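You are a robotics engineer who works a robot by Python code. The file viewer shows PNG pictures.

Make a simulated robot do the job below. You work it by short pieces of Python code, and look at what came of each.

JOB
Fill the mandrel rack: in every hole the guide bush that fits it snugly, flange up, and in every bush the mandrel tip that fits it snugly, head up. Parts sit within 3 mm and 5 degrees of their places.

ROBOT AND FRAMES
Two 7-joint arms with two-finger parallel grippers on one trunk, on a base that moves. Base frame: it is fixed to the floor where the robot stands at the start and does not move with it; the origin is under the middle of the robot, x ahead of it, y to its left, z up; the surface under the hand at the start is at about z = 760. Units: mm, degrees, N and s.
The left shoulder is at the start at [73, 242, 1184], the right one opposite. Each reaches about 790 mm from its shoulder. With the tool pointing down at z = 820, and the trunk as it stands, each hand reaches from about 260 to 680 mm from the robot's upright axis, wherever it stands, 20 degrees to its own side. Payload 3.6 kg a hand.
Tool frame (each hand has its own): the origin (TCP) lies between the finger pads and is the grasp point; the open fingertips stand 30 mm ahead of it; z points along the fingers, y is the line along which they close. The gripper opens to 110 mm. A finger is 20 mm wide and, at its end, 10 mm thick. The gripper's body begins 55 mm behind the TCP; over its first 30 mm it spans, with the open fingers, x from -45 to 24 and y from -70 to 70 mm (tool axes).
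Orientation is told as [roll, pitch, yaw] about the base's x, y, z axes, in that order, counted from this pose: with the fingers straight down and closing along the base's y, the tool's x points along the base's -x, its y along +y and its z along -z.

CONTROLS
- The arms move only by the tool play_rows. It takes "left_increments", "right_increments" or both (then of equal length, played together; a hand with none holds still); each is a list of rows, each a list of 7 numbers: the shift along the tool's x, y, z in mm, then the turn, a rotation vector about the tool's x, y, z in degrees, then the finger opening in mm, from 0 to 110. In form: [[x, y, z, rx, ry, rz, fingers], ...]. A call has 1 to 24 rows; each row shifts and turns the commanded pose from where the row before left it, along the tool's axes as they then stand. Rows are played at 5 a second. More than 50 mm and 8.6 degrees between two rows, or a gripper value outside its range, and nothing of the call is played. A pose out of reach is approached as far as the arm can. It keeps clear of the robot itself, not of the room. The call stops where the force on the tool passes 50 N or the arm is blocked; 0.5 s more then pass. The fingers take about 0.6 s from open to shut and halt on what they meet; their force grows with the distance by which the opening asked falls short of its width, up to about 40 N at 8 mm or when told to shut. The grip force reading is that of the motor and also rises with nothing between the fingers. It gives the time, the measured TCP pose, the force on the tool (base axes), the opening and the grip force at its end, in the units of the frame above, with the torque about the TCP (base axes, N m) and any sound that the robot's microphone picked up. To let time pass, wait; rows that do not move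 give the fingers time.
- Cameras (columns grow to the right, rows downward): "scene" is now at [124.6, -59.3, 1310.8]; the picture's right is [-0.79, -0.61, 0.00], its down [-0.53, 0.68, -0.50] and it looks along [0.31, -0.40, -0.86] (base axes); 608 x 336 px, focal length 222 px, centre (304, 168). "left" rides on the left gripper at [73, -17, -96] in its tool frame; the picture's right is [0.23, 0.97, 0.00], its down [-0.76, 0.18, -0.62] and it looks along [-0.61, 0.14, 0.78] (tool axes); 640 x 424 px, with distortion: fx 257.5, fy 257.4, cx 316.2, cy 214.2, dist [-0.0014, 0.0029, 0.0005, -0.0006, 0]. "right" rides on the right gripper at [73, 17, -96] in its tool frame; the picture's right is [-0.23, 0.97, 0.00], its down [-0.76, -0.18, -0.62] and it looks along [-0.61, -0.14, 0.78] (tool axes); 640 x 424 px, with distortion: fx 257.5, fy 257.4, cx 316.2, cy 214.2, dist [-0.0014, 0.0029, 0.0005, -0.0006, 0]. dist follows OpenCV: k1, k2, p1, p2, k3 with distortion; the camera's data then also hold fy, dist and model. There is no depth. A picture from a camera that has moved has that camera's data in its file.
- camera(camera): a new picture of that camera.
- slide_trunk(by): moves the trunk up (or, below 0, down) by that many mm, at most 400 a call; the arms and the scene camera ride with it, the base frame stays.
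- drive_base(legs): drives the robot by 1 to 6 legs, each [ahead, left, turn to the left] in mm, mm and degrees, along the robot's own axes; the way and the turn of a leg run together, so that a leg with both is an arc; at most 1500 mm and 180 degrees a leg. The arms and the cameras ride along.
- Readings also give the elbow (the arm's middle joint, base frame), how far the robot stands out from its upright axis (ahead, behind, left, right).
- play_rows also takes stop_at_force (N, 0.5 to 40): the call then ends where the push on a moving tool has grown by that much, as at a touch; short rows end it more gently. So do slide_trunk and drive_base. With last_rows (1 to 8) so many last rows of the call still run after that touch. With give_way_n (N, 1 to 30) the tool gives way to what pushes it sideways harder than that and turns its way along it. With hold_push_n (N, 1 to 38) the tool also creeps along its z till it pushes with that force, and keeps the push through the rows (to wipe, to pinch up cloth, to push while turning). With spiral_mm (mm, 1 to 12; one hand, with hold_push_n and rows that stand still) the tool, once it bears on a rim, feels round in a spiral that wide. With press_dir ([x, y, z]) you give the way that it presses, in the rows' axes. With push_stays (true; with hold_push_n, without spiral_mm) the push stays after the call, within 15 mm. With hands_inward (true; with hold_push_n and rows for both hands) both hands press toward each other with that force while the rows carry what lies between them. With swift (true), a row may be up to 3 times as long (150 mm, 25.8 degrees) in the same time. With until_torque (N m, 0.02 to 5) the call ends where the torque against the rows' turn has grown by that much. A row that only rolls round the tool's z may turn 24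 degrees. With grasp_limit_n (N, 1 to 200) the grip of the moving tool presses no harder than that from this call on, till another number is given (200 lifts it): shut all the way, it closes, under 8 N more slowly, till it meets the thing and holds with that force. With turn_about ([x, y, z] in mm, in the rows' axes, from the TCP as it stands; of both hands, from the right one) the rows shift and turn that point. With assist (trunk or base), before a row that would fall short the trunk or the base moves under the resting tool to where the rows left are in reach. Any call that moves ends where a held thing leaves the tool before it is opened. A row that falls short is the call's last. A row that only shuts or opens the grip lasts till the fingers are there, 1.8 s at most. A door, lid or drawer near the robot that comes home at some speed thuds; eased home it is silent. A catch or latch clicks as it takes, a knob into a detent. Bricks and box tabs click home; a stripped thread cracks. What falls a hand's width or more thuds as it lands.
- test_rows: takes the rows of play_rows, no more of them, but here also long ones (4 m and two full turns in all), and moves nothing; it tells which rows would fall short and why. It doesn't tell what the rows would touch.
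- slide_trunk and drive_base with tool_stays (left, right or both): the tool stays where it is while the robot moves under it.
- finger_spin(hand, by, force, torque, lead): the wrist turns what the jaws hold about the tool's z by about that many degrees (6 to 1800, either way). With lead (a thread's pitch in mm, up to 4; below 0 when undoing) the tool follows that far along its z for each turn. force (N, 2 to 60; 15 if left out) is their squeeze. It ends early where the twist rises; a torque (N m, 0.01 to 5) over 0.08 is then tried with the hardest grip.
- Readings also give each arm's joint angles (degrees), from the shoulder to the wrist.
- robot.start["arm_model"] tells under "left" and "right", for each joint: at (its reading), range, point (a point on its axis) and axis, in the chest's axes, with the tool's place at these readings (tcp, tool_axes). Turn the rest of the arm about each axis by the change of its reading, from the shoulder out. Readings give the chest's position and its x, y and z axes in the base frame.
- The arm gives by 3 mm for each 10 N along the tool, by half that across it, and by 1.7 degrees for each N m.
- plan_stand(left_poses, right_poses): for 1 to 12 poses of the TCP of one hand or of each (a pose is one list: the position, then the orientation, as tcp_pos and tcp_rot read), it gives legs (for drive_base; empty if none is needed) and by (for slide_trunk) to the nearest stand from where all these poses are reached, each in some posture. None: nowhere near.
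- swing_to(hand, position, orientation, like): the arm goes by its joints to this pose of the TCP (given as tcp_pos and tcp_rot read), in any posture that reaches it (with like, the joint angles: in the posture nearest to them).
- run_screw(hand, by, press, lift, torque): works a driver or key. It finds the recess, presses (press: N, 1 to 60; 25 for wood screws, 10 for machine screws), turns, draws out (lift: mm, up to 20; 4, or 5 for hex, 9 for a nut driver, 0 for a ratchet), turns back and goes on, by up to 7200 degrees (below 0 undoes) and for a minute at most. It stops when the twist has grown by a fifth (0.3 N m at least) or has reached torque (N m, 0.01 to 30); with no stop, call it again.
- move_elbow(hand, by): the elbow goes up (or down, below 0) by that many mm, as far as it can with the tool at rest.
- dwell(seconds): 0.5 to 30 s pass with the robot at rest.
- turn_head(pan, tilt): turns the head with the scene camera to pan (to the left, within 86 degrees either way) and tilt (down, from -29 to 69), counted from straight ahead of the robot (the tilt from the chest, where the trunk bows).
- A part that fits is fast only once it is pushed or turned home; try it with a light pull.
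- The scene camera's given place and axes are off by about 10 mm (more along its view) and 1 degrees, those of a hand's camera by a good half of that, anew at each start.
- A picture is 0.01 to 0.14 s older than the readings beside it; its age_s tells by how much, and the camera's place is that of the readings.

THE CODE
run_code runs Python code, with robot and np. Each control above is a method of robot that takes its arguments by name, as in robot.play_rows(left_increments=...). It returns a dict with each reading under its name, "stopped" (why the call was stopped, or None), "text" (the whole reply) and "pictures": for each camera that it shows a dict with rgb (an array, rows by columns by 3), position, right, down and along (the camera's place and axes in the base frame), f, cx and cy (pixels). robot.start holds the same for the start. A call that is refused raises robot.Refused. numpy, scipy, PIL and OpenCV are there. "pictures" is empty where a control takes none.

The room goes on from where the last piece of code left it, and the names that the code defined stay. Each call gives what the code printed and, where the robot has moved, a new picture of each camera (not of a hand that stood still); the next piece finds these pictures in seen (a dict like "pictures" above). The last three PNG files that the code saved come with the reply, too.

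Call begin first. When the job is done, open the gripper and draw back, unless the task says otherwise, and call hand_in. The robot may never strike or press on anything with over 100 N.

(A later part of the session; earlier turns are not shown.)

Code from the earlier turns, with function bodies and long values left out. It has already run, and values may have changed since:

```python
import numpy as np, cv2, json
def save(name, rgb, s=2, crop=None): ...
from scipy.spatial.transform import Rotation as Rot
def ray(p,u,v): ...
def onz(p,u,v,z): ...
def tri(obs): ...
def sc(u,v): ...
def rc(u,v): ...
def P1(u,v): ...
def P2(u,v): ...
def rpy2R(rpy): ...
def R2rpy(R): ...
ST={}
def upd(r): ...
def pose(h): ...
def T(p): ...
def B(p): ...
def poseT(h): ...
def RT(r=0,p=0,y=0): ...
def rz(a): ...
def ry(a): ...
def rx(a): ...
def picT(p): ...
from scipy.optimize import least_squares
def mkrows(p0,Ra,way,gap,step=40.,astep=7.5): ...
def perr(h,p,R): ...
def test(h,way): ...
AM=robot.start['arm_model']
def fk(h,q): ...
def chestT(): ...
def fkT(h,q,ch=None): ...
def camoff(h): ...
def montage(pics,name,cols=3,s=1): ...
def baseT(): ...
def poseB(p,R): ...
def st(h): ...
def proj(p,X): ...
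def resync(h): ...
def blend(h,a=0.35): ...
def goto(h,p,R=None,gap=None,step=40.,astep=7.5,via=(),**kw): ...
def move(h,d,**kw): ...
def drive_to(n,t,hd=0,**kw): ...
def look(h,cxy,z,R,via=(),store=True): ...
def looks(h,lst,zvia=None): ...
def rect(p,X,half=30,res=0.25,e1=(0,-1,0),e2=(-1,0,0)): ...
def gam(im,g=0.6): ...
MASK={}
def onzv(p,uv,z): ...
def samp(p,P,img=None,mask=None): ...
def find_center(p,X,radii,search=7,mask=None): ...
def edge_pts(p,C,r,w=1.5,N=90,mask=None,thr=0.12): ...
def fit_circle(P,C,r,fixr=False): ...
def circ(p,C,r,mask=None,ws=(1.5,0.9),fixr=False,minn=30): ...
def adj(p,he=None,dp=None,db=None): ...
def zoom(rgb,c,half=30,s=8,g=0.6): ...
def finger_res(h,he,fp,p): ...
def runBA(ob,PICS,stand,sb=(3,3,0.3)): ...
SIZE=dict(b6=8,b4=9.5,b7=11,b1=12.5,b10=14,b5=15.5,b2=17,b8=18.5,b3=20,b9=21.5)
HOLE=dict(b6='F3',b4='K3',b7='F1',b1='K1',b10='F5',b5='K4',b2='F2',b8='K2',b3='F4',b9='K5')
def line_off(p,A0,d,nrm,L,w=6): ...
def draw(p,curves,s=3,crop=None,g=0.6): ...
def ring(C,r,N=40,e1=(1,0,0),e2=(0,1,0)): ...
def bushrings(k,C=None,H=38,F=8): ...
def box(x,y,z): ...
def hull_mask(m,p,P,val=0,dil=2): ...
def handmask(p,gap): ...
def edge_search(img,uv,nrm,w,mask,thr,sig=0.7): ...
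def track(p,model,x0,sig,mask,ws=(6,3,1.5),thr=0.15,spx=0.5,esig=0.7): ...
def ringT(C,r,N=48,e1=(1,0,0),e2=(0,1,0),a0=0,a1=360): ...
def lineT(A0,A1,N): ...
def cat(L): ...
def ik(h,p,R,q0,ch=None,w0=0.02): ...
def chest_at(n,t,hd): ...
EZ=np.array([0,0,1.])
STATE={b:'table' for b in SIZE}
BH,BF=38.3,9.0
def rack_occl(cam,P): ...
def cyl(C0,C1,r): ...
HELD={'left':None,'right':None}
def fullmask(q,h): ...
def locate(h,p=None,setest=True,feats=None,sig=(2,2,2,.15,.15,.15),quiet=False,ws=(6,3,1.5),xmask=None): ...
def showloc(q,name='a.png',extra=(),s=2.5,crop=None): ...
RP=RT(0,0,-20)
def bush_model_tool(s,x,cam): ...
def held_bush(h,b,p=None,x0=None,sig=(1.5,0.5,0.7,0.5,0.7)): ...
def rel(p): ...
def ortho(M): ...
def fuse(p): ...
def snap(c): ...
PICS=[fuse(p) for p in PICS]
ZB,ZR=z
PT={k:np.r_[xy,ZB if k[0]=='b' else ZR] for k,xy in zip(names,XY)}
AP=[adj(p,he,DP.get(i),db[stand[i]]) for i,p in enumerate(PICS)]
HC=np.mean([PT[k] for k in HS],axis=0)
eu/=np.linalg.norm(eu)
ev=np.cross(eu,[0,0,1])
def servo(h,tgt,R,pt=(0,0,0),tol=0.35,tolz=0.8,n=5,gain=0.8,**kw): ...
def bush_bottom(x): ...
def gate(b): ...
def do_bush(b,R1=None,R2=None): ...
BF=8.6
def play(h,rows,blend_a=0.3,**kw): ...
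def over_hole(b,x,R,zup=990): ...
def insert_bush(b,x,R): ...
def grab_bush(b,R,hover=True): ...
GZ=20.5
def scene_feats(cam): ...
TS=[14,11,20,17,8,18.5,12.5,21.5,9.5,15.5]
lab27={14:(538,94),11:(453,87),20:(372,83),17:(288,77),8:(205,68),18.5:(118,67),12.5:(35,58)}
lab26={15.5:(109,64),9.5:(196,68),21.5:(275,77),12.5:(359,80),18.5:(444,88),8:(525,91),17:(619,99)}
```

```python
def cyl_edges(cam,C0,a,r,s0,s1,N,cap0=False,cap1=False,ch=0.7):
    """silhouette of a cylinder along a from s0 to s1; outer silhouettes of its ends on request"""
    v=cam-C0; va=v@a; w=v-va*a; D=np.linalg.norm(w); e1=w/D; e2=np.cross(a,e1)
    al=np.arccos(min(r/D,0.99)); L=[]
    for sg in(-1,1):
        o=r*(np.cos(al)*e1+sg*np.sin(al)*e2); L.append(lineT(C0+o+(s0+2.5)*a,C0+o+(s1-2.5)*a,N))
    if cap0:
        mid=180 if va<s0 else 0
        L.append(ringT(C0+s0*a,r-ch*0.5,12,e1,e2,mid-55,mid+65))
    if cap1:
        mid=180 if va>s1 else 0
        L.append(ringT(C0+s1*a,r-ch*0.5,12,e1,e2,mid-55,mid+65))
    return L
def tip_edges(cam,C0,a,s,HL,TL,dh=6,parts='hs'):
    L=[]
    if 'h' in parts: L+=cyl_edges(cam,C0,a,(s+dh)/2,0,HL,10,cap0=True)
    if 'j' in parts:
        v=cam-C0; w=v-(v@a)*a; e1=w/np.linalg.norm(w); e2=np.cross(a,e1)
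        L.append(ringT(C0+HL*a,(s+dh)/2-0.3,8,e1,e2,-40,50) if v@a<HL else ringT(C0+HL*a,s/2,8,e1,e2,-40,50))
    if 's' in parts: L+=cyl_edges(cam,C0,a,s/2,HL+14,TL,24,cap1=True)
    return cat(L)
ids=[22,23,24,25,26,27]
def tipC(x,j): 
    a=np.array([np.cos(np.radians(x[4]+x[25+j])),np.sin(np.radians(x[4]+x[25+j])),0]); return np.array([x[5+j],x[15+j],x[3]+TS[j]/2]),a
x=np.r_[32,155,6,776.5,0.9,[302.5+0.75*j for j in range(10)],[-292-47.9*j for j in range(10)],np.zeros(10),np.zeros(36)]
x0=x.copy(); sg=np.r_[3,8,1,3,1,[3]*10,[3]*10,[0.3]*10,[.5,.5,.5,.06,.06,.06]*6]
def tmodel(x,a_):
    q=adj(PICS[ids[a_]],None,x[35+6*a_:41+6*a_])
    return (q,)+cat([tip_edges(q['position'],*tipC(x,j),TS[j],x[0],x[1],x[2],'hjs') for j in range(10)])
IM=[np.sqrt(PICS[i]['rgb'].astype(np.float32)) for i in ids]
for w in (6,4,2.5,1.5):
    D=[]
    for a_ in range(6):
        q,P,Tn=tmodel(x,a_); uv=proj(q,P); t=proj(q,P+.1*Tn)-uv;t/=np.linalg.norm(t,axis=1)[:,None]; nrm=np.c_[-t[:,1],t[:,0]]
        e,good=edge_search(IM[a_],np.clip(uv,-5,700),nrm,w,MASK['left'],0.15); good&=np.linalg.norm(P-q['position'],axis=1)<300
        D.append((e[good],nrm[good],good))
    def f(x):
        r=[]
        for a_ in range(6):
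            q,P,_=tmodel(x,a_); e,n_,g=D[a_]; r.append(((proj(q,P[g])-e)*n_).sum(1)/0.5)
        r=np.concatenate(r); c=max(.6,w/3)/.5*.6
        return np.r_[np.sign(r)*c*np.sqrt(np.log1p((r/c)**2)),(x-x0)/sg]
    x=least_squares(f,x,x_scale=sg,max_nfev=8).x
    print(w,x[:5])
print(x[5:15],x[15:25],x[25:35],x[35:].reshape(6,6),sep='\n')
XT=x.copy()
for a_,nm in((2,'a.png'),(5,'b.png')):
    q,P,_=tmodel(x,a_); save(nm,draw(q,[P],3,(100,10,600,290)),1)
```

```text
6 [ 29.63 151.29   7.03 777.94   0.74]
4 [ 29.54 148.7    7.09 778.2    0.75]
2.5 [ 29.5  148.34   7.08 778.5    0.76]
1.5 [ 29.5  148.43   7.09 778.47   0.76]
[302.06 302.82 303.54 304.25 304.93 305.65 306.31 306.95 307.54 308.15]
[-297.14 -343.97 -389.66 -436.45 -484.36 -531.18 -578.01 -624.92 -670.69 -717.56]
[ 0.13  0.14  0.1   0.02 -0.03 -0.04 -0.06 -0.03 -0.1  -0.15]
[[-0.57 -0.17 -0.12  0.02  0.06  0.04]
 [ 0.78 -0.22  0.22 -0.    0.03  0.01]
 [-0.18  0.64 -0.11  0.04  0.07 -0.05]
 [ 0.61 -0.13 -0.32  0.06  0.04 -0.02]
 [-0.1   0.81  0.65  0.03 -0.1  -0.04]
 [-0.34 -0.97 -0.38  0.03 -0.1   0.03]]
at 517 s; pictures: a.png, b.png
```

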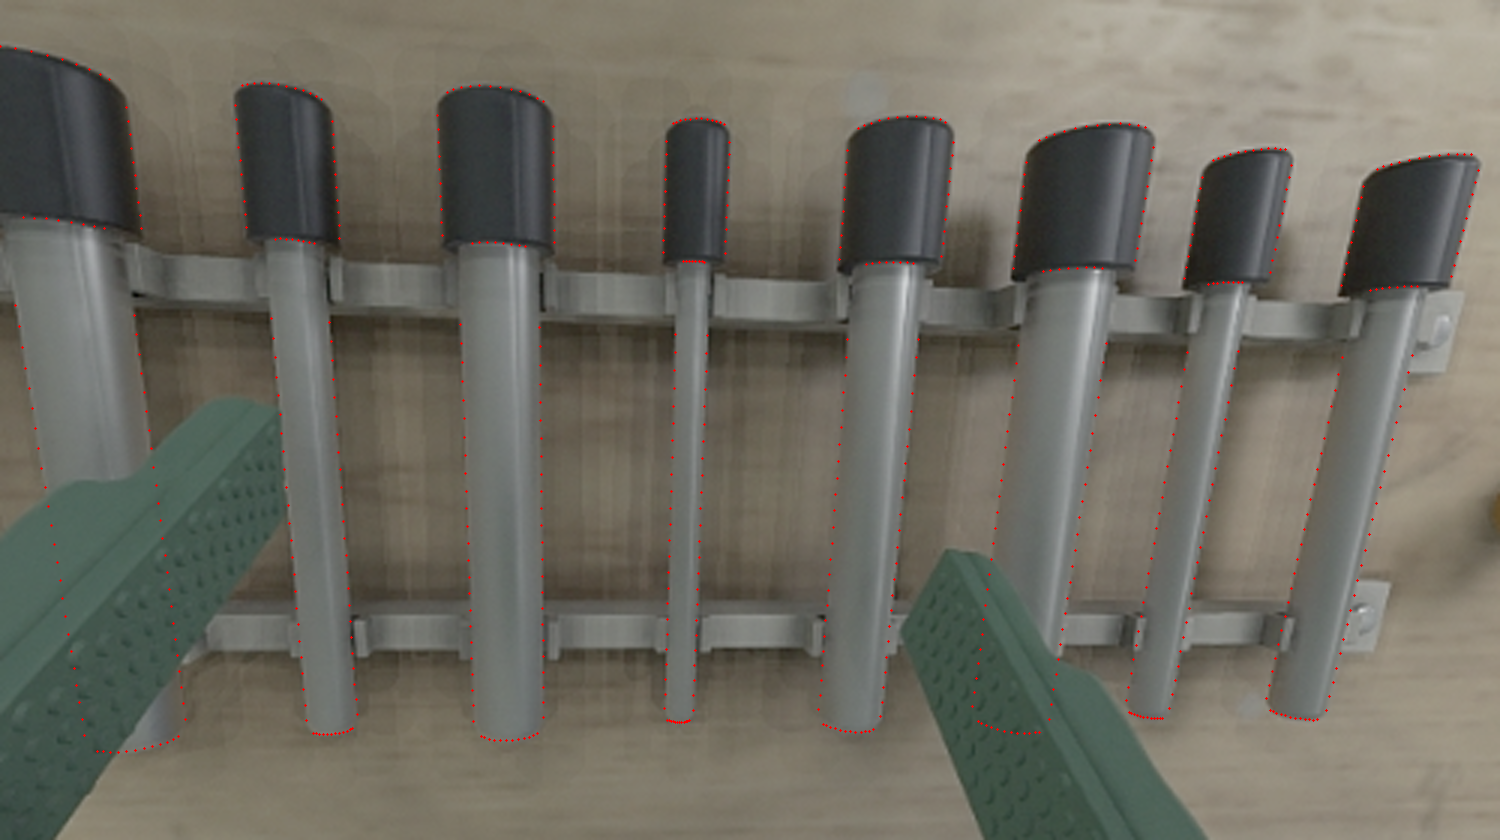

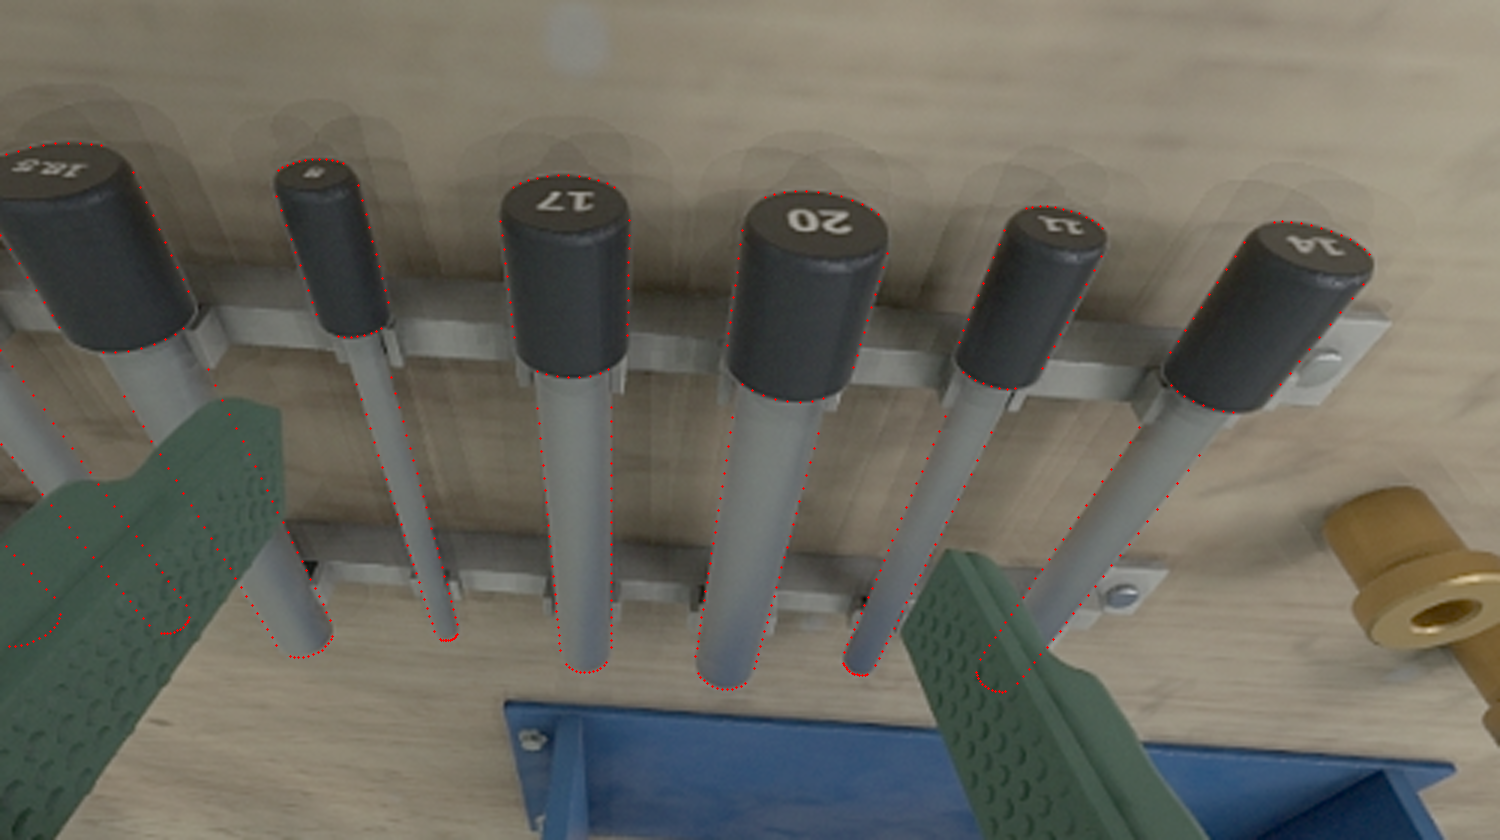

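```python
HL,TL=29.5,148.4
TP={s:tipC(XT,j) for j,s in enumerate(TS)}
TSTATE={s:'cradle' for s in TS}
KOF={SIZE[b]:HOLE[b] for b in SIZE}
for i,A0,L in((2,[262,150,759],80),(5,[262,50,759],80),(7,[262,-30,759],80),(25,[262,-330,759],60),(24,[262,-280,759],60)):
    print(i,line_off(AP[i],np.array(A0,float),np.array([0,1.,0]),np.array([1.,0,0]),L,15))
RG=np.array([[0,0,1.],[0,-1,0],[1,0,0]])   # columns: x up, y -t, z +n
print(np.linalg.det(RG))
def tip_path(s,yaw=180):
    C,a=TP[s]; k=KOF[s]; Rg=rz(np.degrees(np.arctan2(a[1],a[0])))@RG
    g=C-3*a; E=g+151.4*a+[0,0,45]
    W=[(g+[-30,0,60],Rg),(g,Rg),(g+[0,0,45],Rg)]
    for an in (15,30,45,60,75,90):
        R=ry(an)@Rg; W.append((E-151.4*R[:,2],R))
    Ri=RT(0,0,yaw)
    W+=[(np.array([450,C[1],1098.]),W[-1][1]),(np.array([*PT[k][:2],1098]),Ri),(PT[k]+[0,0,42],Ri)]
    return W
for s,hd,n0,dt in((8,-60,-90,300),(8,-45,-120,250),(8,-75,-70,330)):
    ch=chest_at(n0,TP[s][0][1]+dt,hd); W=tip_path(s)
    q=np.array([97,52,-102,96,116,-93,-90.]); print('stand',hd,n0,dt)
    for p_,R_ in W[::-1]:
        q,e=ik('left',p_,R_,q,ch); pts=fkT('left',q,ch)[2]; print(np.round(p_),np.round(q),round(e,1),'elbow',np.round(pts[3]))
```

```text
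2 None
5 None
7 None
25 [-3.15  5.74  6.  ]
24 None
1.0
stand -60 -90 300
[ 566. -263.  932.] [  99.   88. -101.   99.  117.  -95.  -80.] 0.0 elbow [ 449.   -4. 1177.]
[ 566. -263. 1098.] [ 118.   86.  -92.   97.  146. -137.  -56.] 0.0 elbow [ 452.  -12. 1199.]
[ 450. -484. 1098.] [ 113.   50.  -93.   87.  142. -124.  -39.] 0.0 elbow [ 458. -202. 1239.]
[ 453. -484.  979.] [  98.   52.  -92.   90.  124. -107.  -48.] 0.0 elbow [ 464. -198. 1181.]
[ 414. -484.  974.] [ 101.   49.  -98.  104.  113. -111.  -28.] 0.0 elbow [ 460. -215. 1189.]
[ 378. -484.  959.] [ 103.   40. -107.  111.  107. -119.   -7.] 0.0 elbow [ 443. -257. 1196.]
[ 346. -484.  935.] [ 105.   27. -120.  112.  107. -127.   14.] 0.0 elbow [ 406. -318. 1201.]
[ 322. -484.  903.] [ 104.   10. -133.  106.  112. -133.   32.] 0.0 elbow [ 342. -379. 1193.]
[ 307. -484.  867.] [  97.   -5. -145.   94.  121. -141.   45.] 0.0 elbow [ 274. -415. 1153.]
[ 302. -484.  827.] [  83.   -7. -145.   78.  129. -162.   58.] 18.7 elbow [ 258. -404. 1080.]
[ 302. -484.  782.] [  72.   -8. -145.   63.  120. -162.   54.] 8.8 elbow [ 239. -384. 1026.]
[ 272. -484.  842.] [  87.  -11. -145.   82.  137. -162.   62.] 24.1 elbow [ 240. -416. 1101.]
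stand -45 -120 250
[ 566. -263.  932.] [  99.   66. -102.   83.  120.  -94.  -90.] 0.0 elbow [ 407.  -27. 1178.]
[ 566. -263. 1098.] [ 122.   64. -104.   81.  141. -123.  -77.] 0.0 elbow [ 402.  -29. 1240.]
[ 450. -484. 1098.] [ 118.   31. -104.   72.  144. -113.  -59.] 0.0 elbow [ 392. -204. 1270.]
[ 453. -484.  979.] [ 105.   33. -104.   75.  128.  -99.  -64.] 0.0 elbow [ 404. -204. 1208.]
[ 414. -484.  974.] [ 109.   32. -109.   93.  113.  -97.  -44.] 0.0 elbow [ 402. -207. 1223.]
[ 378. -484.  959.] [ 110.   25. -116.  103.  102. -102.  -23.] 0.0 elbow [ 388. -240. 1231.]
[ 346. -484.  935.] [ 110.   13. -126.  107.   99. -110.   -1.] 0.0 elbow [ 356. -295. 1230.]
[ 322. -484.  903.] [ 108.   -2. -137.  103.  102. -120.   19.] 0.0 elbow [ 303. -354. 1211.]
[ 307. -484.  867.] [  97.  -13. -145.   92.  110. -136.   35.] 0.0 elbow [ 257. -385. 1152.]
[ 302. -484.  827.] [  80.  -13. -145.   74.  115. -162.   50.] 11.0 elbow [ 241. -370. 1067.]
[ 302. -484.  782.] [  69.  -14. -145.   60.  103. -159.   44.] 0.0 elbow [ 219. -352. 1015.]
[ 272. -484.  842.] [  85.  -17. -145.   80.  124. -162.   54.] 20.0 elbow [ 228. -386. 1091.]
stand -75 -70 330
[ 566. -263.  932.] [ 94. 111. -98. 109. 115. -93. -79.] 0.0 elbow [ 456.   -2. 1185.]
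[ 566. -263. 1098.] [  79.  112.  -58.  106.  145. -126.  -63.] 0.0 elbow [ 453.   -3. 1229.]
[ 450. -484. 1098.] [ 101.   70.  -73.  100.  148. -140.  -21.] 0.0 elbow [ 495. -216. 1196.]
[ 453. -484.  979.] [  83.   73.  -74.  103.  124. -114.  -38.] 0.0 elbow [ 496. -201. 1159.]
[ 414. -484.  974.] [  86.   68.  -80.  115.  115. -123.  -17.] 0.0 elbow [ 492. -227. 1156.]
[ 378. -484.  959.] [  91.   59.  -93.  122.  113. -136.    8.] 0.0 elbow [ 477. -275. 1156.]
[ 346. -484.  935.] [  98.   45. -113.  121.  117. -146.   32.] 0.0 elbow [ 442. -343. 1170.]
[ 322. -484.  903.] [ 101.   26. -131.  114.  123. -148.   50.] 0.0 elbow [ 374. -413. 1176.]
[ 307. -484.  867.] [  97.    8. -144.  101.  131. -149.   60.] 0.0 elbow [ 293. -454. 1149.]
[ 302. -484.  827.] [  86.    4. -145.   86.  140. -162.   69.] 22.7 elbow [ 268. -449. 1089.]
[ 302. -484.  782.] [  76.    2. -145.   73.  133. -162.   65.] 14.3 elbow [ 253. -432. 1040.]
[ 272. -484.  842.] [  89.   -0. -145.   89.  147. -162.   72.] 25.8 elbow [ 246. -459. 1107.]
at 517 s; pictures: none, as the robot has not moved
```

```python
save('a.png',draw(AP[25],[lineT([262,-500,759],[262,-200,759],60)[0],lineT([252,-500,759],[252,-200,759],60)[0]],3,(340,0,640,120)),1)
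for i,uv in((2,(350,26)),(2,(440,55)),(5,(400,46)),(7,(500,66))): print(i,onz(AP[i],*uv,759))
goto('left',[500,-330,1060],RP,gap=60)
goto('left',[500,-330,1060],RT(0,0,-180),via=[([500,-330,1060],RT(0,0,-100))])
print(ST['left_joint angles'],T(ST['left_elbow']))
def test_at(stand,W,h='left'):
    n0,t0,h0=baseT(); D=rz(h0-stand[2])
    W2=[(np.array([n0,t0,0])+D@(np.array(p)-[stand[0],stand[1],0]),D@R) for p,R in W]
    return test(h,W2)
for hd,n0,dt in [(-60,-90,300),(-60,-150,300),(-60,-200,200),(-45,-150,150),(-45,-220,150),(-30,-200,0),(-30,-280,0),(-15,-250,-100),(0,-250,-240),(0,-330,-240)]:
    W=tip_path(8)[:9]
    t=test_at((n0,TP[8][0][1]+dt,hd),W[::-1]+W[1:])
    print(hd,n0,dt,t[:230])
```

```text
2 [233.6  223.31 759.  ]
2 [235.61 299.47 759.  ]
5 [237.45  75.72 759.  ]
7 [239.13  29.97 759.  ]
[90.6, 43.0, -67.3, 101.3, 141.0, -138.9, -39.6] [ 459.74  -58.11 1162.6 ]
-60 -90 300 left hand would fall short: row 7, 8, 9, 10, 11 (row 7: joint 3, 6 at its end (1 is at the shoulder); short by 10.0 mm and 5.0 degrees; another posture of the arm reaches the last pose; with assist the robot looks for a place from
-60 -150 300 left hand would fall short: row 9 (row 9: joint 3, 6 at its end (1 is at the shoulder); short by 34.0 mm and 0.0 degrees; another posture of the arm reaches the last pose; with assist the robot looks for a place from which the row
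-60 -200 200 left hand would fall short: row 7, 8, 9, 10, 11, 12 (row 7: joint 3, 6 at its end (1 is at the shoulder); short by 26.0 mm and 11.0 degrees; another posture of the arm reaches the last pose; with assist the robot looks for a place
-45 -150 150 left hand would fall short: row 7, 8, 9, 10, 11, 12 (row 7: joint 3, 6 at its end (1 is at the shoulder); short by 29.0 mm and 12.0 degrees; another posture of the arm reaches the last pose; with assist the robot looks for a place
-45 -220 150 every row is in reach
-30 -200 0 every row is in reach
-30 -280 0 every row is in reach
-15 -250 -100 every row is in reach
0 -250 -240 left hand would fall short: row 1, 17 (row 1: the arm is stretched; short by 32.0 mm and 4.0 degrees; the last pose is in reach with the trunk moved by -100.0 mm; with assist the robot looks for a place from which the rows are in 
0 -330 -240 left hand would fall short: row 1, 2, 16, 17 (row 1: the arm is stretched; short by 115.0 mm and 12.0 degrees; no clear posture reaches the last pose from here; it does with the base 200.0 mm ahead and 0.0 to the left; with assist
at 523 s; pictures: scene, left, a.png
```

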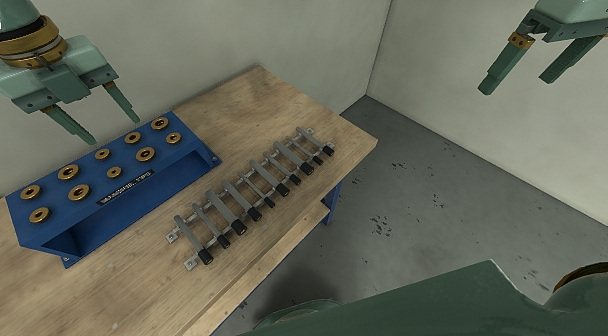

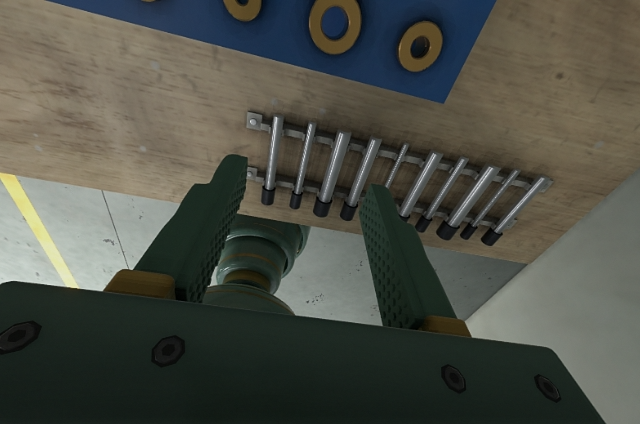

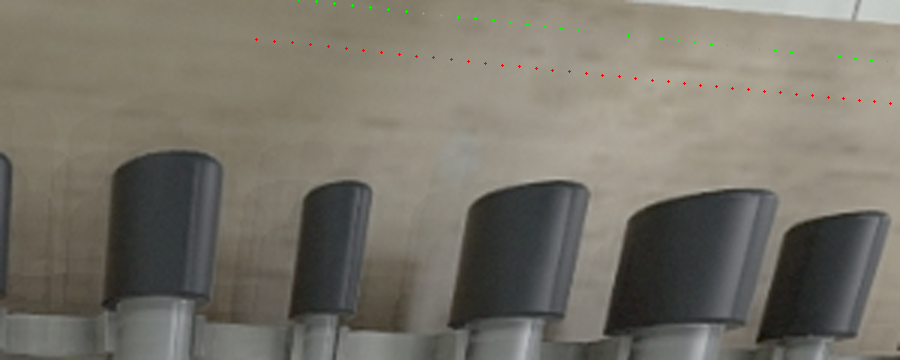

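```python
PH=20.; GU=12.; ZG=17.
AT=np.array([np.sin(np.radians(PH)),0,np.cos(np.radians(PH))])   # tip axis in the tool
HT=np.array([0,0,ZG])-GU*AT; ET=HT+TL*AT
ZT=ZR+8.6   # top of seated bushes
def grasp_pose(s):
    C,a=TP[s]; Rg=rz(np.degrees(np.arctan2(a[1],a[0])))@ry(PH)@RG
    return C-Rg@HT,Rg
def tip_path(s,yaw=-45):
    C,a=TP[s]; k=KOF[s]; g,Rg=grasp_pose(s); E=C+TL*a+[0,0,45]
    W=[(g+[-10,0,50],Rg),(g,Rg),(g+[0,0,45],Rg)]
    for an in (30,60,90):
        R=ry(an)@Rg; W.append((E-R@ET,R))
    Ri=RT(0,-PH,yaw); Rm=RT(0,-PH,(yaw-180)/2)
    W+=[(E-Rm@ET,Rm),(E-Ri@ET,Ri),(np.array([*E[:2],945])-Ri@ET,Ri),(np.array([*PT[k][:2],945])-Ri@ET,Ri),(np.array([*PT[k][:2],ZT+HL])-Ri@HT,Ri)]
    return W
import re
def brief(t): 
    m=re.search(r'short: (row [\d, ]+)\(row \d+: ([^;]*); (short by [^;]*)',t); return 'ok' if 'every' in t else (' '.join(m.groups()).replace('(1 is at the shoulder)','') if m else t[:150])
for hd,n0,dt in [(-60,-90,300),(-45,-120,250),(-45,-160,150),(-30,-120,100),(-30,-150,0),(-30,-200,0),(-15,-150,-100)]:
    W=tip_path(8)
    print(hd,n0,dt,brief(test_at((n0,TP[8][0][1]+dt,hd),W[5::-1]+W[1:])))
```

```text
-60 -90 300 ok
-45 -120 250 ok
-45 -160 150 ok
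-30 -120 100 ok
-30 -150 0 ok
-30 -200 0 ok
-15 -150 -100 ok
at 523 s; pictures: scene
```

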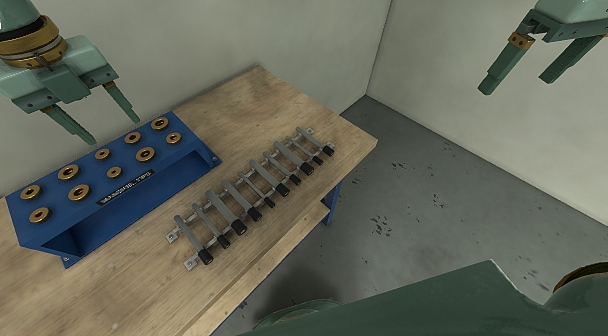

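```python
def tip_feats(cam):
    L=[]
    for s in TS:
        if TSTATE[s]=='cradle' and np.linalg.norm(TP[s][0]-cam)<260: L.append(tip_edges(cam,*TP[s],s,HL,TL,7.05,'hjs'))
    return cat(L)
def loc_cradle(p=None,**kw):
    if p is None:
        upd(robot.dwell(seconds=0.5)); p=snap('left')
    q=adj(p); F=tip_feats(q['position'])
    q=locate('left',p,feats=F,sig=(1.2,1.2,0.8,.1,.1,.1),ws=(4,2.5,1.5),**kw); q['P']=F[0]
    return q
s=11
drive_to(-170,TP[s][0][1]+80,-35)
W=tip_path(s)
way=[W[5],W[4],(W[3][0]+[-10,0,10],W[3][1]),(W[0][0]+[0,0,10],W[0][1])]
print(brief(test('left',way+W[1:])))
goto('left',*way[-1],via=way[:-1],gap=s+7+10,step=30,astep=6)
print(ST['left_joint angles'],fkT('left',ST['left_joint angles'])[2])
q=loc_cradle(); save('a.png',draw(q,[q['P']],2.5),1)
```

```text
base [-171.28 -258.92  -35.2 ]
ok
[89.3, 10.7, -140.1, 115.7, 103.5, -163.3, 55.6] [[ -10.76 -159.07 1183.09]
 [  28.68 -103.55 1183.1 ]
 [ 112.7  -142.02 1168.43]
 [ 298.18 -246.54 1111.58]
 [ 250.59 -289.89 1039.52]
 [ 109.22 -345.22  915.78]
 [ 160.97 -344.64  897.11]]
loc left [-0.79 -0.83 -0.29  0.11 -0.3   0.09] n 360 / 389 rms 0.36 vs est [-0.84 -0.59  0.87]
at 531 s; pictures: scene, right, left, a.png
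```

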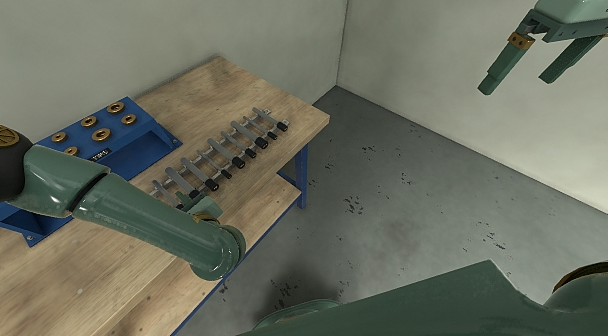

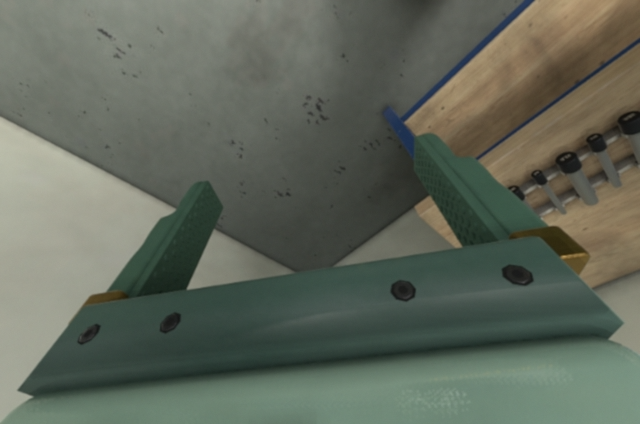

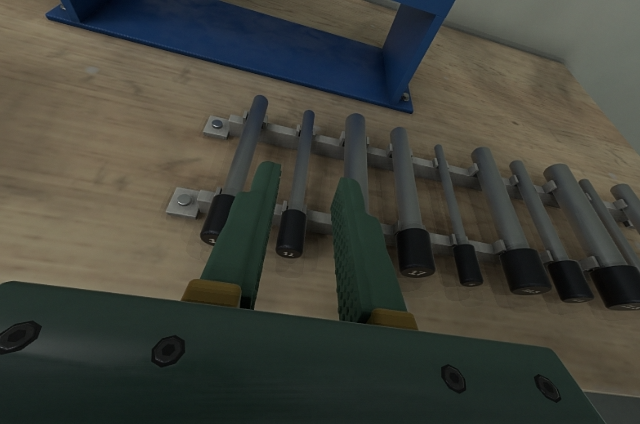

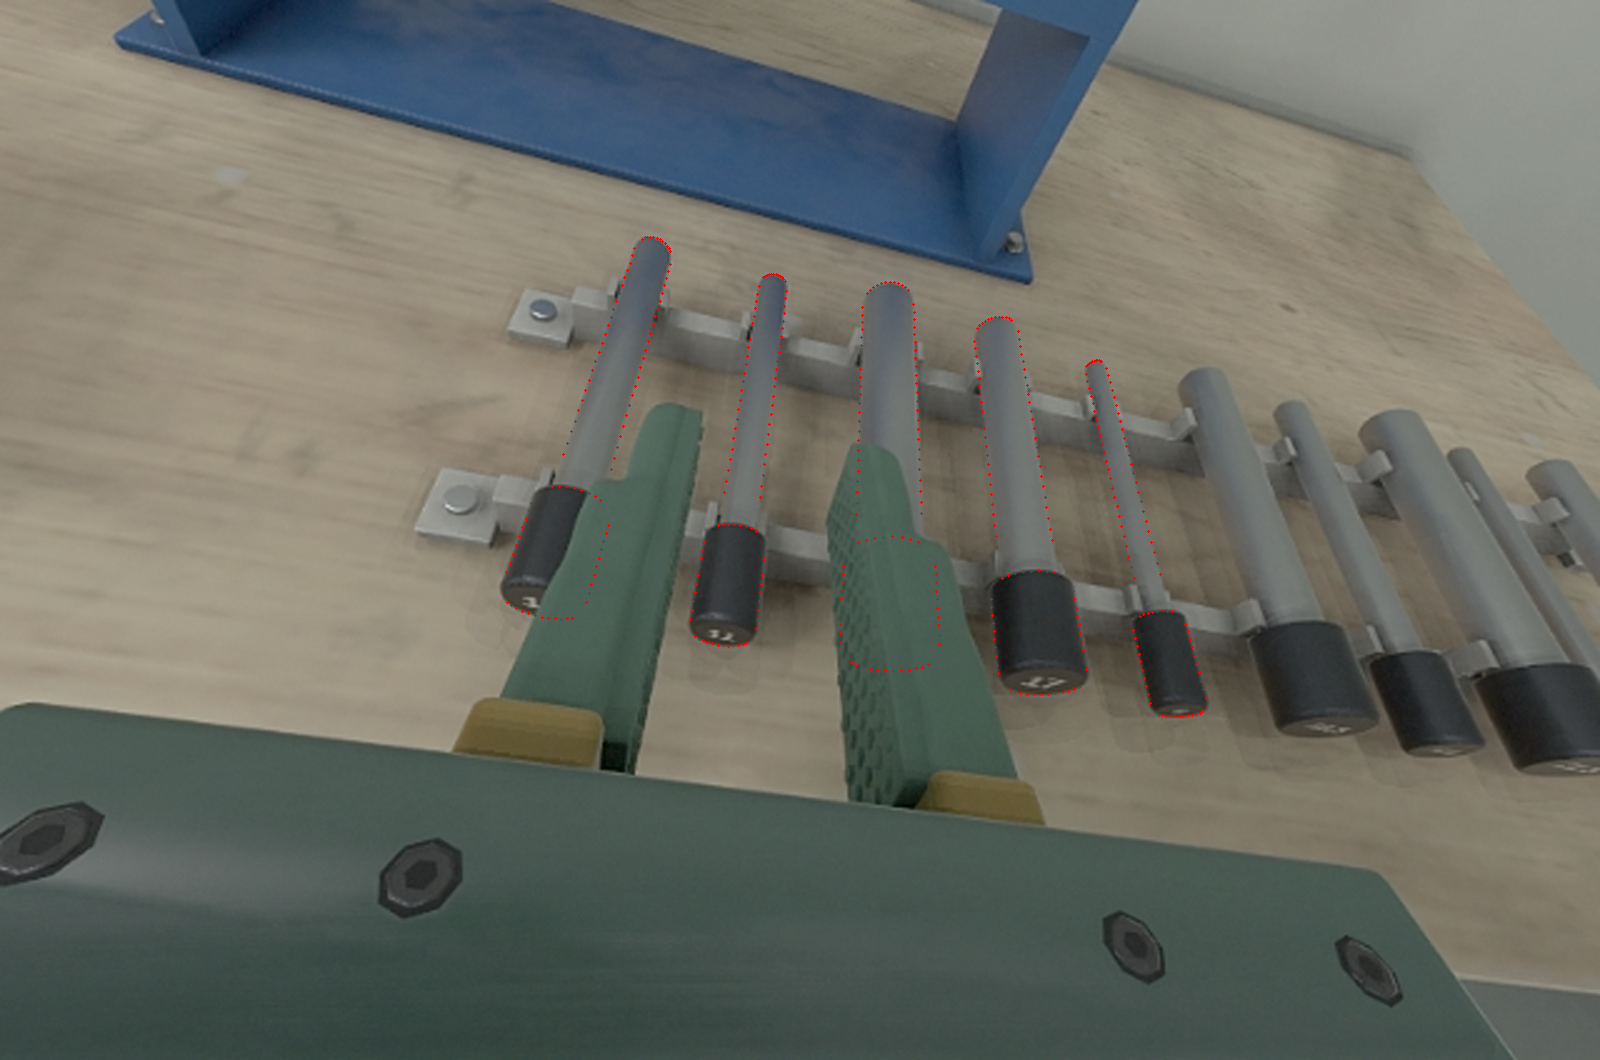

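```python
r=upd(robot.move_elbow(hand='left',by=-120)); print(r['stopped'],ST['left_joint angles'],T(ST['left_elbow']),st('left'))
print([l for l in r['text'].split('\n') if 'elbow' in l])
print(brief(test('left',W[1:])))
q=loc_cradle()
```

```text
None [89.0, 11.1, -139.6, 115.7, 103.2, -163.2, 55.0] [ 298.49 -242.   1110.5 ] [ 288.72 -343.56  851.2     0.1    69.8  -179.1 ]
['left_elbow: [186.1, -336.2, 1110.5]', 'right_elbow: [-648.0, -583.8, 1181.0]']
ok
loc left [-0.69 -0.69 -0.31  0.12 -0.34  0.16] n 371 / 394 rms 0.35 vs est [-0.11  0.02 -0.11]
at 532 s; pictures: scene
```

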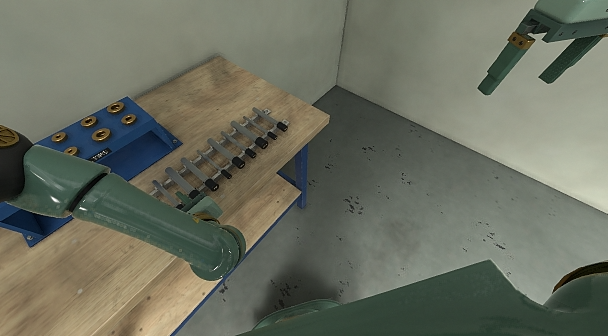

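```python
def scan(stand,p_,R_,q0):
    ch=chest_at(*stand); lo,hi=np.array(AM['left']['range']).T; out=[]
    q=np.array(q0,float)
    for j3 in range(-140,41,20):
        def f(x):
            qq=np.insert(x,2,j3); a,b,_=fkT('left',qq,ch); return np.r_[a-p_,np.degrees(Rot.from_matrix(b@R_.T).as_rotvec())*3]
        s_=least_squares(f,np.delete(q,2)); q=np.insert(s_.x,2,j3); e=np.linalg.norm(s_.fun)
        print('  ',np.round(q),round(e,1),np.round(fkT('left',q,ch)[2][3]))
for stnd in ((-171,-259,-35),(-250,-259,-35),(-230,-340,-20)):
    print(stnd); scan(stnd,*W[2],ST['left_joint angles'])
```

```text
(-171, -259, -35)
   [  87.   12. -140.  112.   93. -155.   46.] 0.0 [ 299. -238. 1100.]
   [  72.   25. -120.  112.   93. -180.   47.] 3.2 [ 300. -161. 1037.]
   [  54.   30. -100.  112.   85. -192.   39.] 0.0 [ 268. -112.  981.]
   [  37.   30.  -80.  112.   87. -214.   42.] 0.0 [219. -77. 936.]
   [  20.   24.  -60.  112.   88. -235.   44.] 0.0 [150. -59. 898.]
   [   4.   12.  -40.  112.   88. -260.   45.] 0.0 [ 54. -66. 873.]
   [  -8.  -11.  -20.  112.   87. -293.   46.] 0.0 [ -62. -122.  884.]
   [ -14.  -39.    0.  112.   83. -329.   51.] 0.0 [-138. -226.  948.]
   [  -8.  -60.   20.  112.   48. -354.   85.] 0.0 [-142. -306. 1015.]
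   [   4.  -69.   40.  112.  -73. -350.  197.] 0.0 [-125. -343. 1053.]
(-250, -259, -35)
   [  90.   20. -140.  105.   67. -130.   19.] 0.0 [ 240. -200. 1119.]
   [  76.   30. -120.  105.   55. -137.    5.] 0.0 [ 237. -139. 1064.]
   [  61.   35. -100.  105.   39. -135.  -12.] 0.0 [ 213.  -98. 1014.]
   [  45.   35.  -80.  105.   21. -127.  -30.] 0.0 [176. -71. 969.]
   [  30.   30.  -60.  105.    2. -116.  -50.] 0.0 [123. -59. 926.]
   [ 16.  20. -40. 105. -18. -99. -71.] 0.0 [ 50. -66. 888.]
   [  5.   1. -20. 105. -39. -75. -94.] 0.0 [ -44. -110.  870.]
   [   1.  -22.    0.  105.  -58.  -46. -117.] 0.0 [-126. -195.  893.]
   [   5.  -43.   20.  105.  -67.  -22. -138.] 0.0 [-157. -279.  946.]
   [  16.  -55.   40.  105.  -44.   -6. -180.] 0.0 [-153. -331.  994.]
(-230, -340, -20)
   [  90.   15. -140.  107.   56. -126.   11.] 0.0 [ 225. -182. 1113.]
   [  75.   27. -120.  107.   40. -128.   -7.] 0.0 [ 207. -117. 1053.]
   [  59.   32. -100.  107.   23. -123.  -26.] 0.0 [ 171.  -80. 1000.]
   [  43.   32.  -80.  107.    7. -113.  -45.] 0.0 [122. -62. 954.]
   [  27.   27.  -60.  107.  -10. -100.  -64.] 0.0 [ 61. -64. 912.]
   [ 12.  15. -40. 107. -27. -82. -86.] 0.0 [-17. -93. 879.]
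   [   1.   -5.  -20.  107.  -43.  -58. -110.] 0.0 [-104. -166.  872.]
   [  -4.  -30.    0.  107.  -50.  -30. -142.] 0.0 [-160. -274.  913.]
   [   1.  -50.   20.  107.  -12.  -12. -206.] 0.0 [-159. -357.  974.]
   [  12.  -61.   40.  107.   45.  -16. -271.] 0.0 [-138. -398. 1019.]
at 532 s; pictures: none, as the robot has not moved
```

```python
drive_to(-240,-265,-35,tool_stays='left')
print(ST['left_joint angles'],st('left'))
def servo_c(tgt,R,tol=0.7,n=4,gain=0.8):
    for i in range(n+1):
        q=loc_cradle(quiet=True)
        e=tgt-q['tcp']; a=np.degrees(Rot.from_matrix(R@q['R'].T).as_rotvec())
        print('  servo',i,'e',e,'ang',a,'n',q['info']['n'],'rms',q['info']['rms'])
        if q['info']['n']<=25: raise RuntimeError('lost')
        if np.abs(e).max()<tol and np.linalg.norm(a)<0.7 or i==n: break
        if np.linalg.norm(a)>0.5: goto('left',tgt,R,blend_a=0)
        else: move('left',gain*e)
    return q
g,Rg=grasp_pose(s)
q=loc_cradle()
goto('left',g+[-3,0,28],Rg,step=15,blend_a=0)
q=servo_c(g+[-3,0,28],Rg,tol=1.2,n=3)
r=goto('left',g+[-1,0,1],Rg,step=4,stop_at_force=6,blend_a=0); print(ST['left_ft_force'])
q=servo_c(g,Rg); print(ST['left_ft_force'],ST['left_joint angles'])
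save('a.png',draw(q,[q['P']],2.5),1)
```

```text
base [-238.63 -260.13  -35.2 ]
[87.0, 24.8, -133.1, 111.4, 71.4, -142.7, 22.4] [ 289.24 -342.7   851.4     0.1    69.8  -179.1 ]
loc left [-0.87 -0.51 -0.31  0.07 -0.35  0.17] n 367 / 392 rms 0.35 vs est [-1.1  -1.12 -0.38]
  servo 0 e [-0.4  -0.77 -0.73] ang [-0.08  0.2  -0.19] n 501 rms 0.38
[0.1, -0.3, -0.2]
  servo 0 e [ 1.    1.29 -0.47] ang [ 0.19 -0.26  0.27] n 490 rms 0.39
  servo 1 e [-0.07  0.92 -0.01] ang [ 0.2  -0.24  0.25] n 492 rms 0.4
  servo 2 e [-0.08 -0.67 -0.19] ang [ 0.18 -0.24  0.25] n 479 rms 0.41
[0.3, -0.7, 0.3] [74.8, 26.1, -127.2, 99.3, 53.3, -131.5, 10.2]
at 541 s; pictures: scene, right, left, a.png
```

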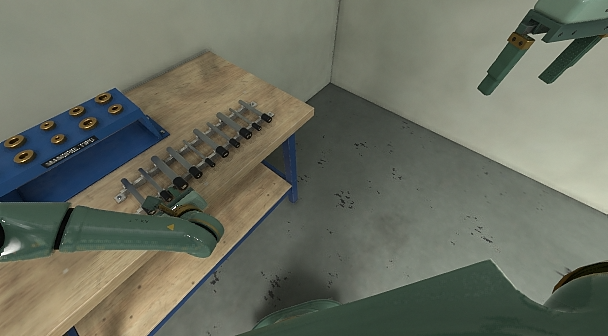

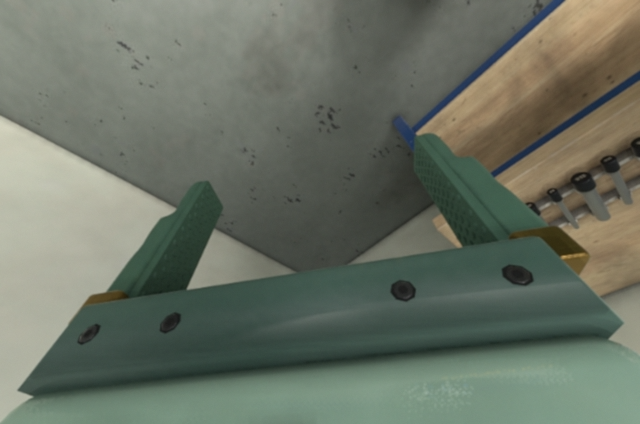

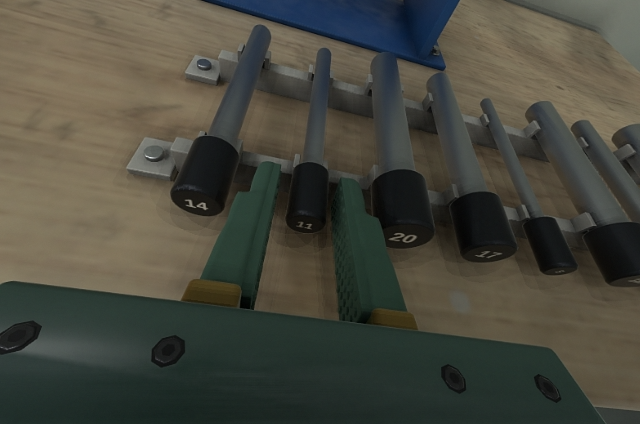

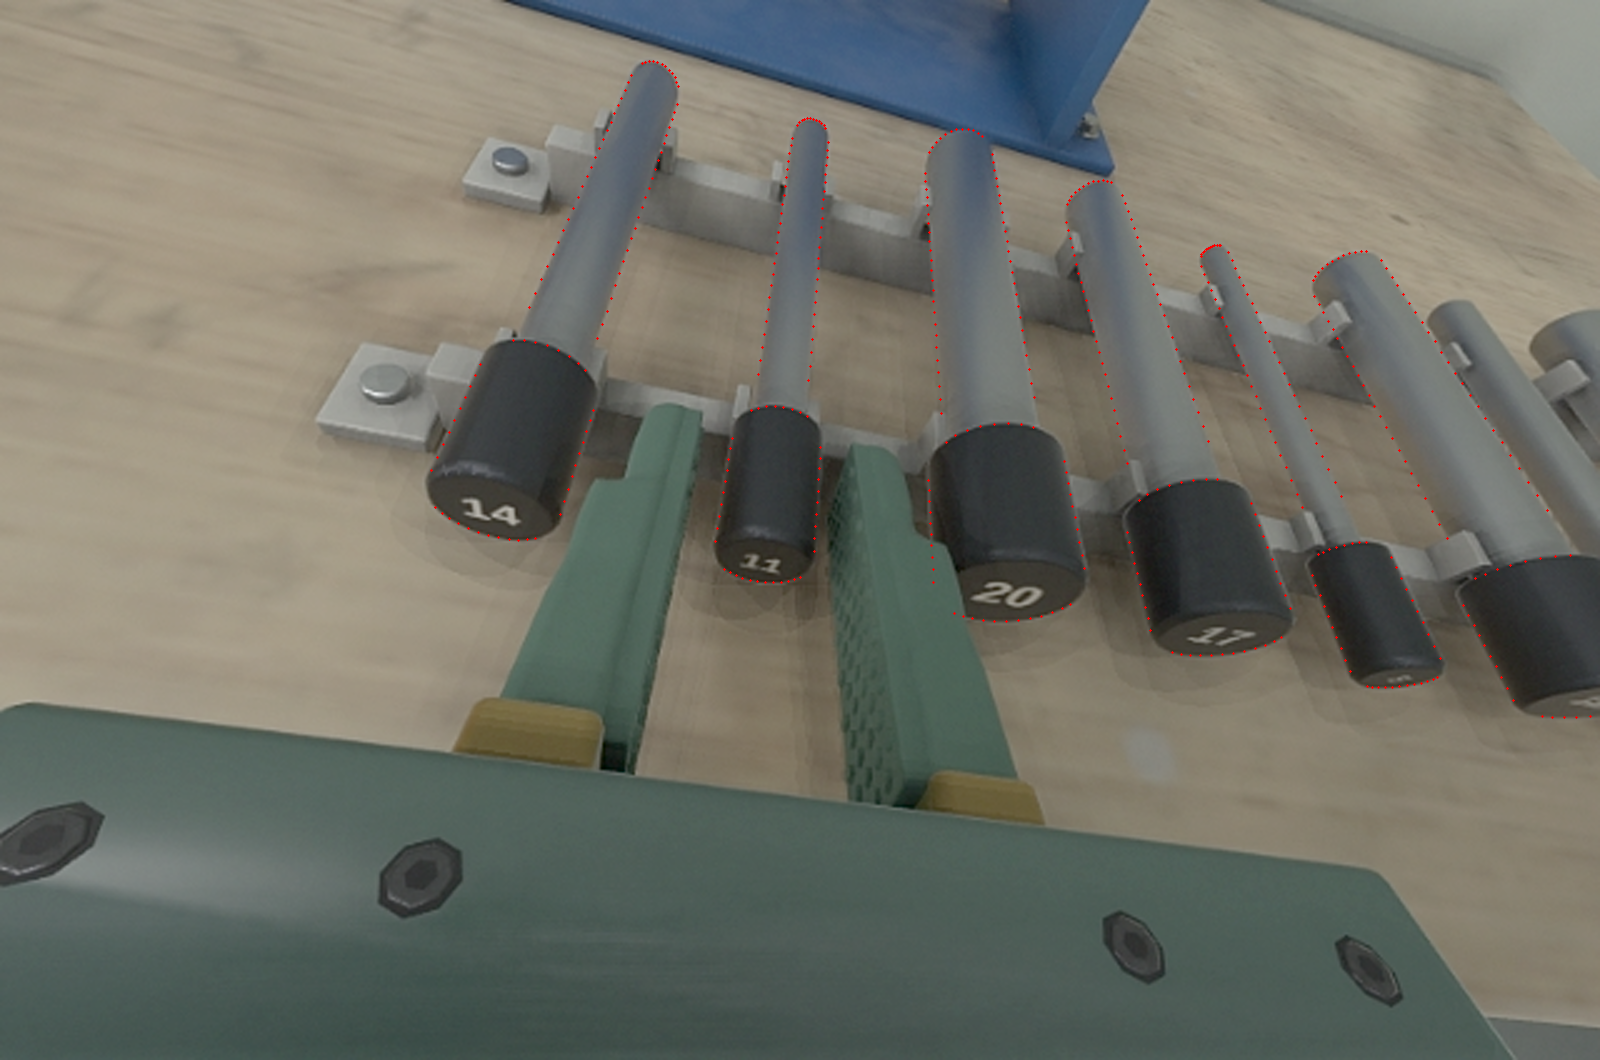

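```python
def tip_axis(x): 
    ph,ps=np.radians(x[3:5]); return np.array([np.sin(ph)*np.cos(ps),np.sin(ps),np.cos(ph)*np.cos(ps)])
def tip_end(x): return np.array(x[:3])+TL*tip_axis(x)
def held_tip(s,x0,sig=(0.5,0.3,0.5,1.0,0.3),p=None,ws=(5,3,1.5),quiet=False,L=None):
    h='left'
    if p is None:
        upd(robot.dwell(seconds=0.5)); p=snap(h)
    q=adj(p); cam=q['R'].T@(q['position']-q['tcp']); m=handmask(q,p['gap'])
    def model(x):
        a=tip_axis(x); C=np.array(x[:3])
        v=cam-C; w=v-(v@a)*a; e1=w/np.linalg.norm(w); e2=np.cross(a,e1); r=(s+7.05)/2
        Ls=[ringT(C,r-0.35,20,e1,e2,120,246),ringT(C+HL*a,r-0.3,14,e1,e2,-50,57)]+cyl_edges(cam,C,a,s/2,HL+14,L or TL,36,cap1=L is None)
        P,Tn=cat(Ls); return q,q['tcp']+P@q['R'].T,Tn@q['R'].T
    x,info=track(p,model,x0,sig,m,ws=ws,thr=0.12)
    if not quiet: print('held',s,x,'end',tip_end(x),'n',info['n'],info.get('N'),'rms',info['rms'],'gap',p['gap'])
    HELD[h]=[(x[:3],x[:3]+HL*tip_axis(x),(s+7)/2),(x[:3],tip_end(x),s/2)]
    return x,draw(q,[model(x)[1]],4,(240,20,400,260)),info
def grip_tip(s):
    h='left'
    play(h,[[0,0,0,0,0,0,0]],blend_a=0,grasp_limit_n=200)
    print('gap',ST['left_finger_gap'],'head',s+7,'grip',ST['left_grip_force'],'F',ST['left_ft_force'],ST['left_wrist_torque'])
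    assert abs(ST['left_finger_gap']-(s+6))<1.2
    q=loc_cradle(setest=False); C,a=TP[s]; c=q['R'].T@(C-q['tcp']); a=q['R'].T@a
    x0=np.r_[c[0],0,c[2],np.degrees(np.arctan2(a[0],a[2])),0]; print('by scene',c,x0[3],np.degrees(a[1]))
    TSTATE[s]='hand'
    x,im0,_=held_tip(s,x0,p=q['raw'])
    return x,im0
xt,im0=grip_tip(s)
move('left',[0,0,20],step=5); print(ST['left_ft_force'],ST['left_wrist_torque'])
xt1,im1,_=held_tip(s,xt,sig=(0.5,0.3,0.5,3,0.3))
upd(robot.dwell(seconds=2)); print(ST['left_ft_force'],ST['left_wrist_torque'])
xt2,im2,_=held_tip(s,xt1,sig=(0.5,0.3,0.5,3,0.3))
montage([im0,im1,im2],'a.png')
```

```text
gap 18.1 head 18 grip 39.9 F [-0.3, -0.2, 0.8] [0.0, 0.0, 0.03]
loc left [-0.82 -1.36 -0.35  0.04 -0.42  0.18] n 465 / 526 rms 0.42 vs est [ 0.29 -0.28 -0.56]
by scene [-3.87  0.36  5.25] 20.17103398473822 -0.1830384293727354
held 11 [-3.74 -0.09  5.41 20.05  0.03] end [ 47.14  -0.01 144.82] n 107 114 rms 0.33 gap 18.1
[-0.5, 0.9, -1.0] [-0.01, 0.03, -0.03]
held 11 [-3.92 -0.18  5.22 17.46 -0.74] end [ 40.6   -2.08 146.78] n 36 62 rms 0.66 gap 16.5
[0.7, 0.7, -0.9] [0.01, 0.02, 0.01]
held 11 [-3.83  0.05  5.2  17.4  -1.08] end [ 40.54  -2.74 146.78] n 49 64 rms 0.55 gap 16.5
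at 546 s; pictures: scene, left, a.png
```

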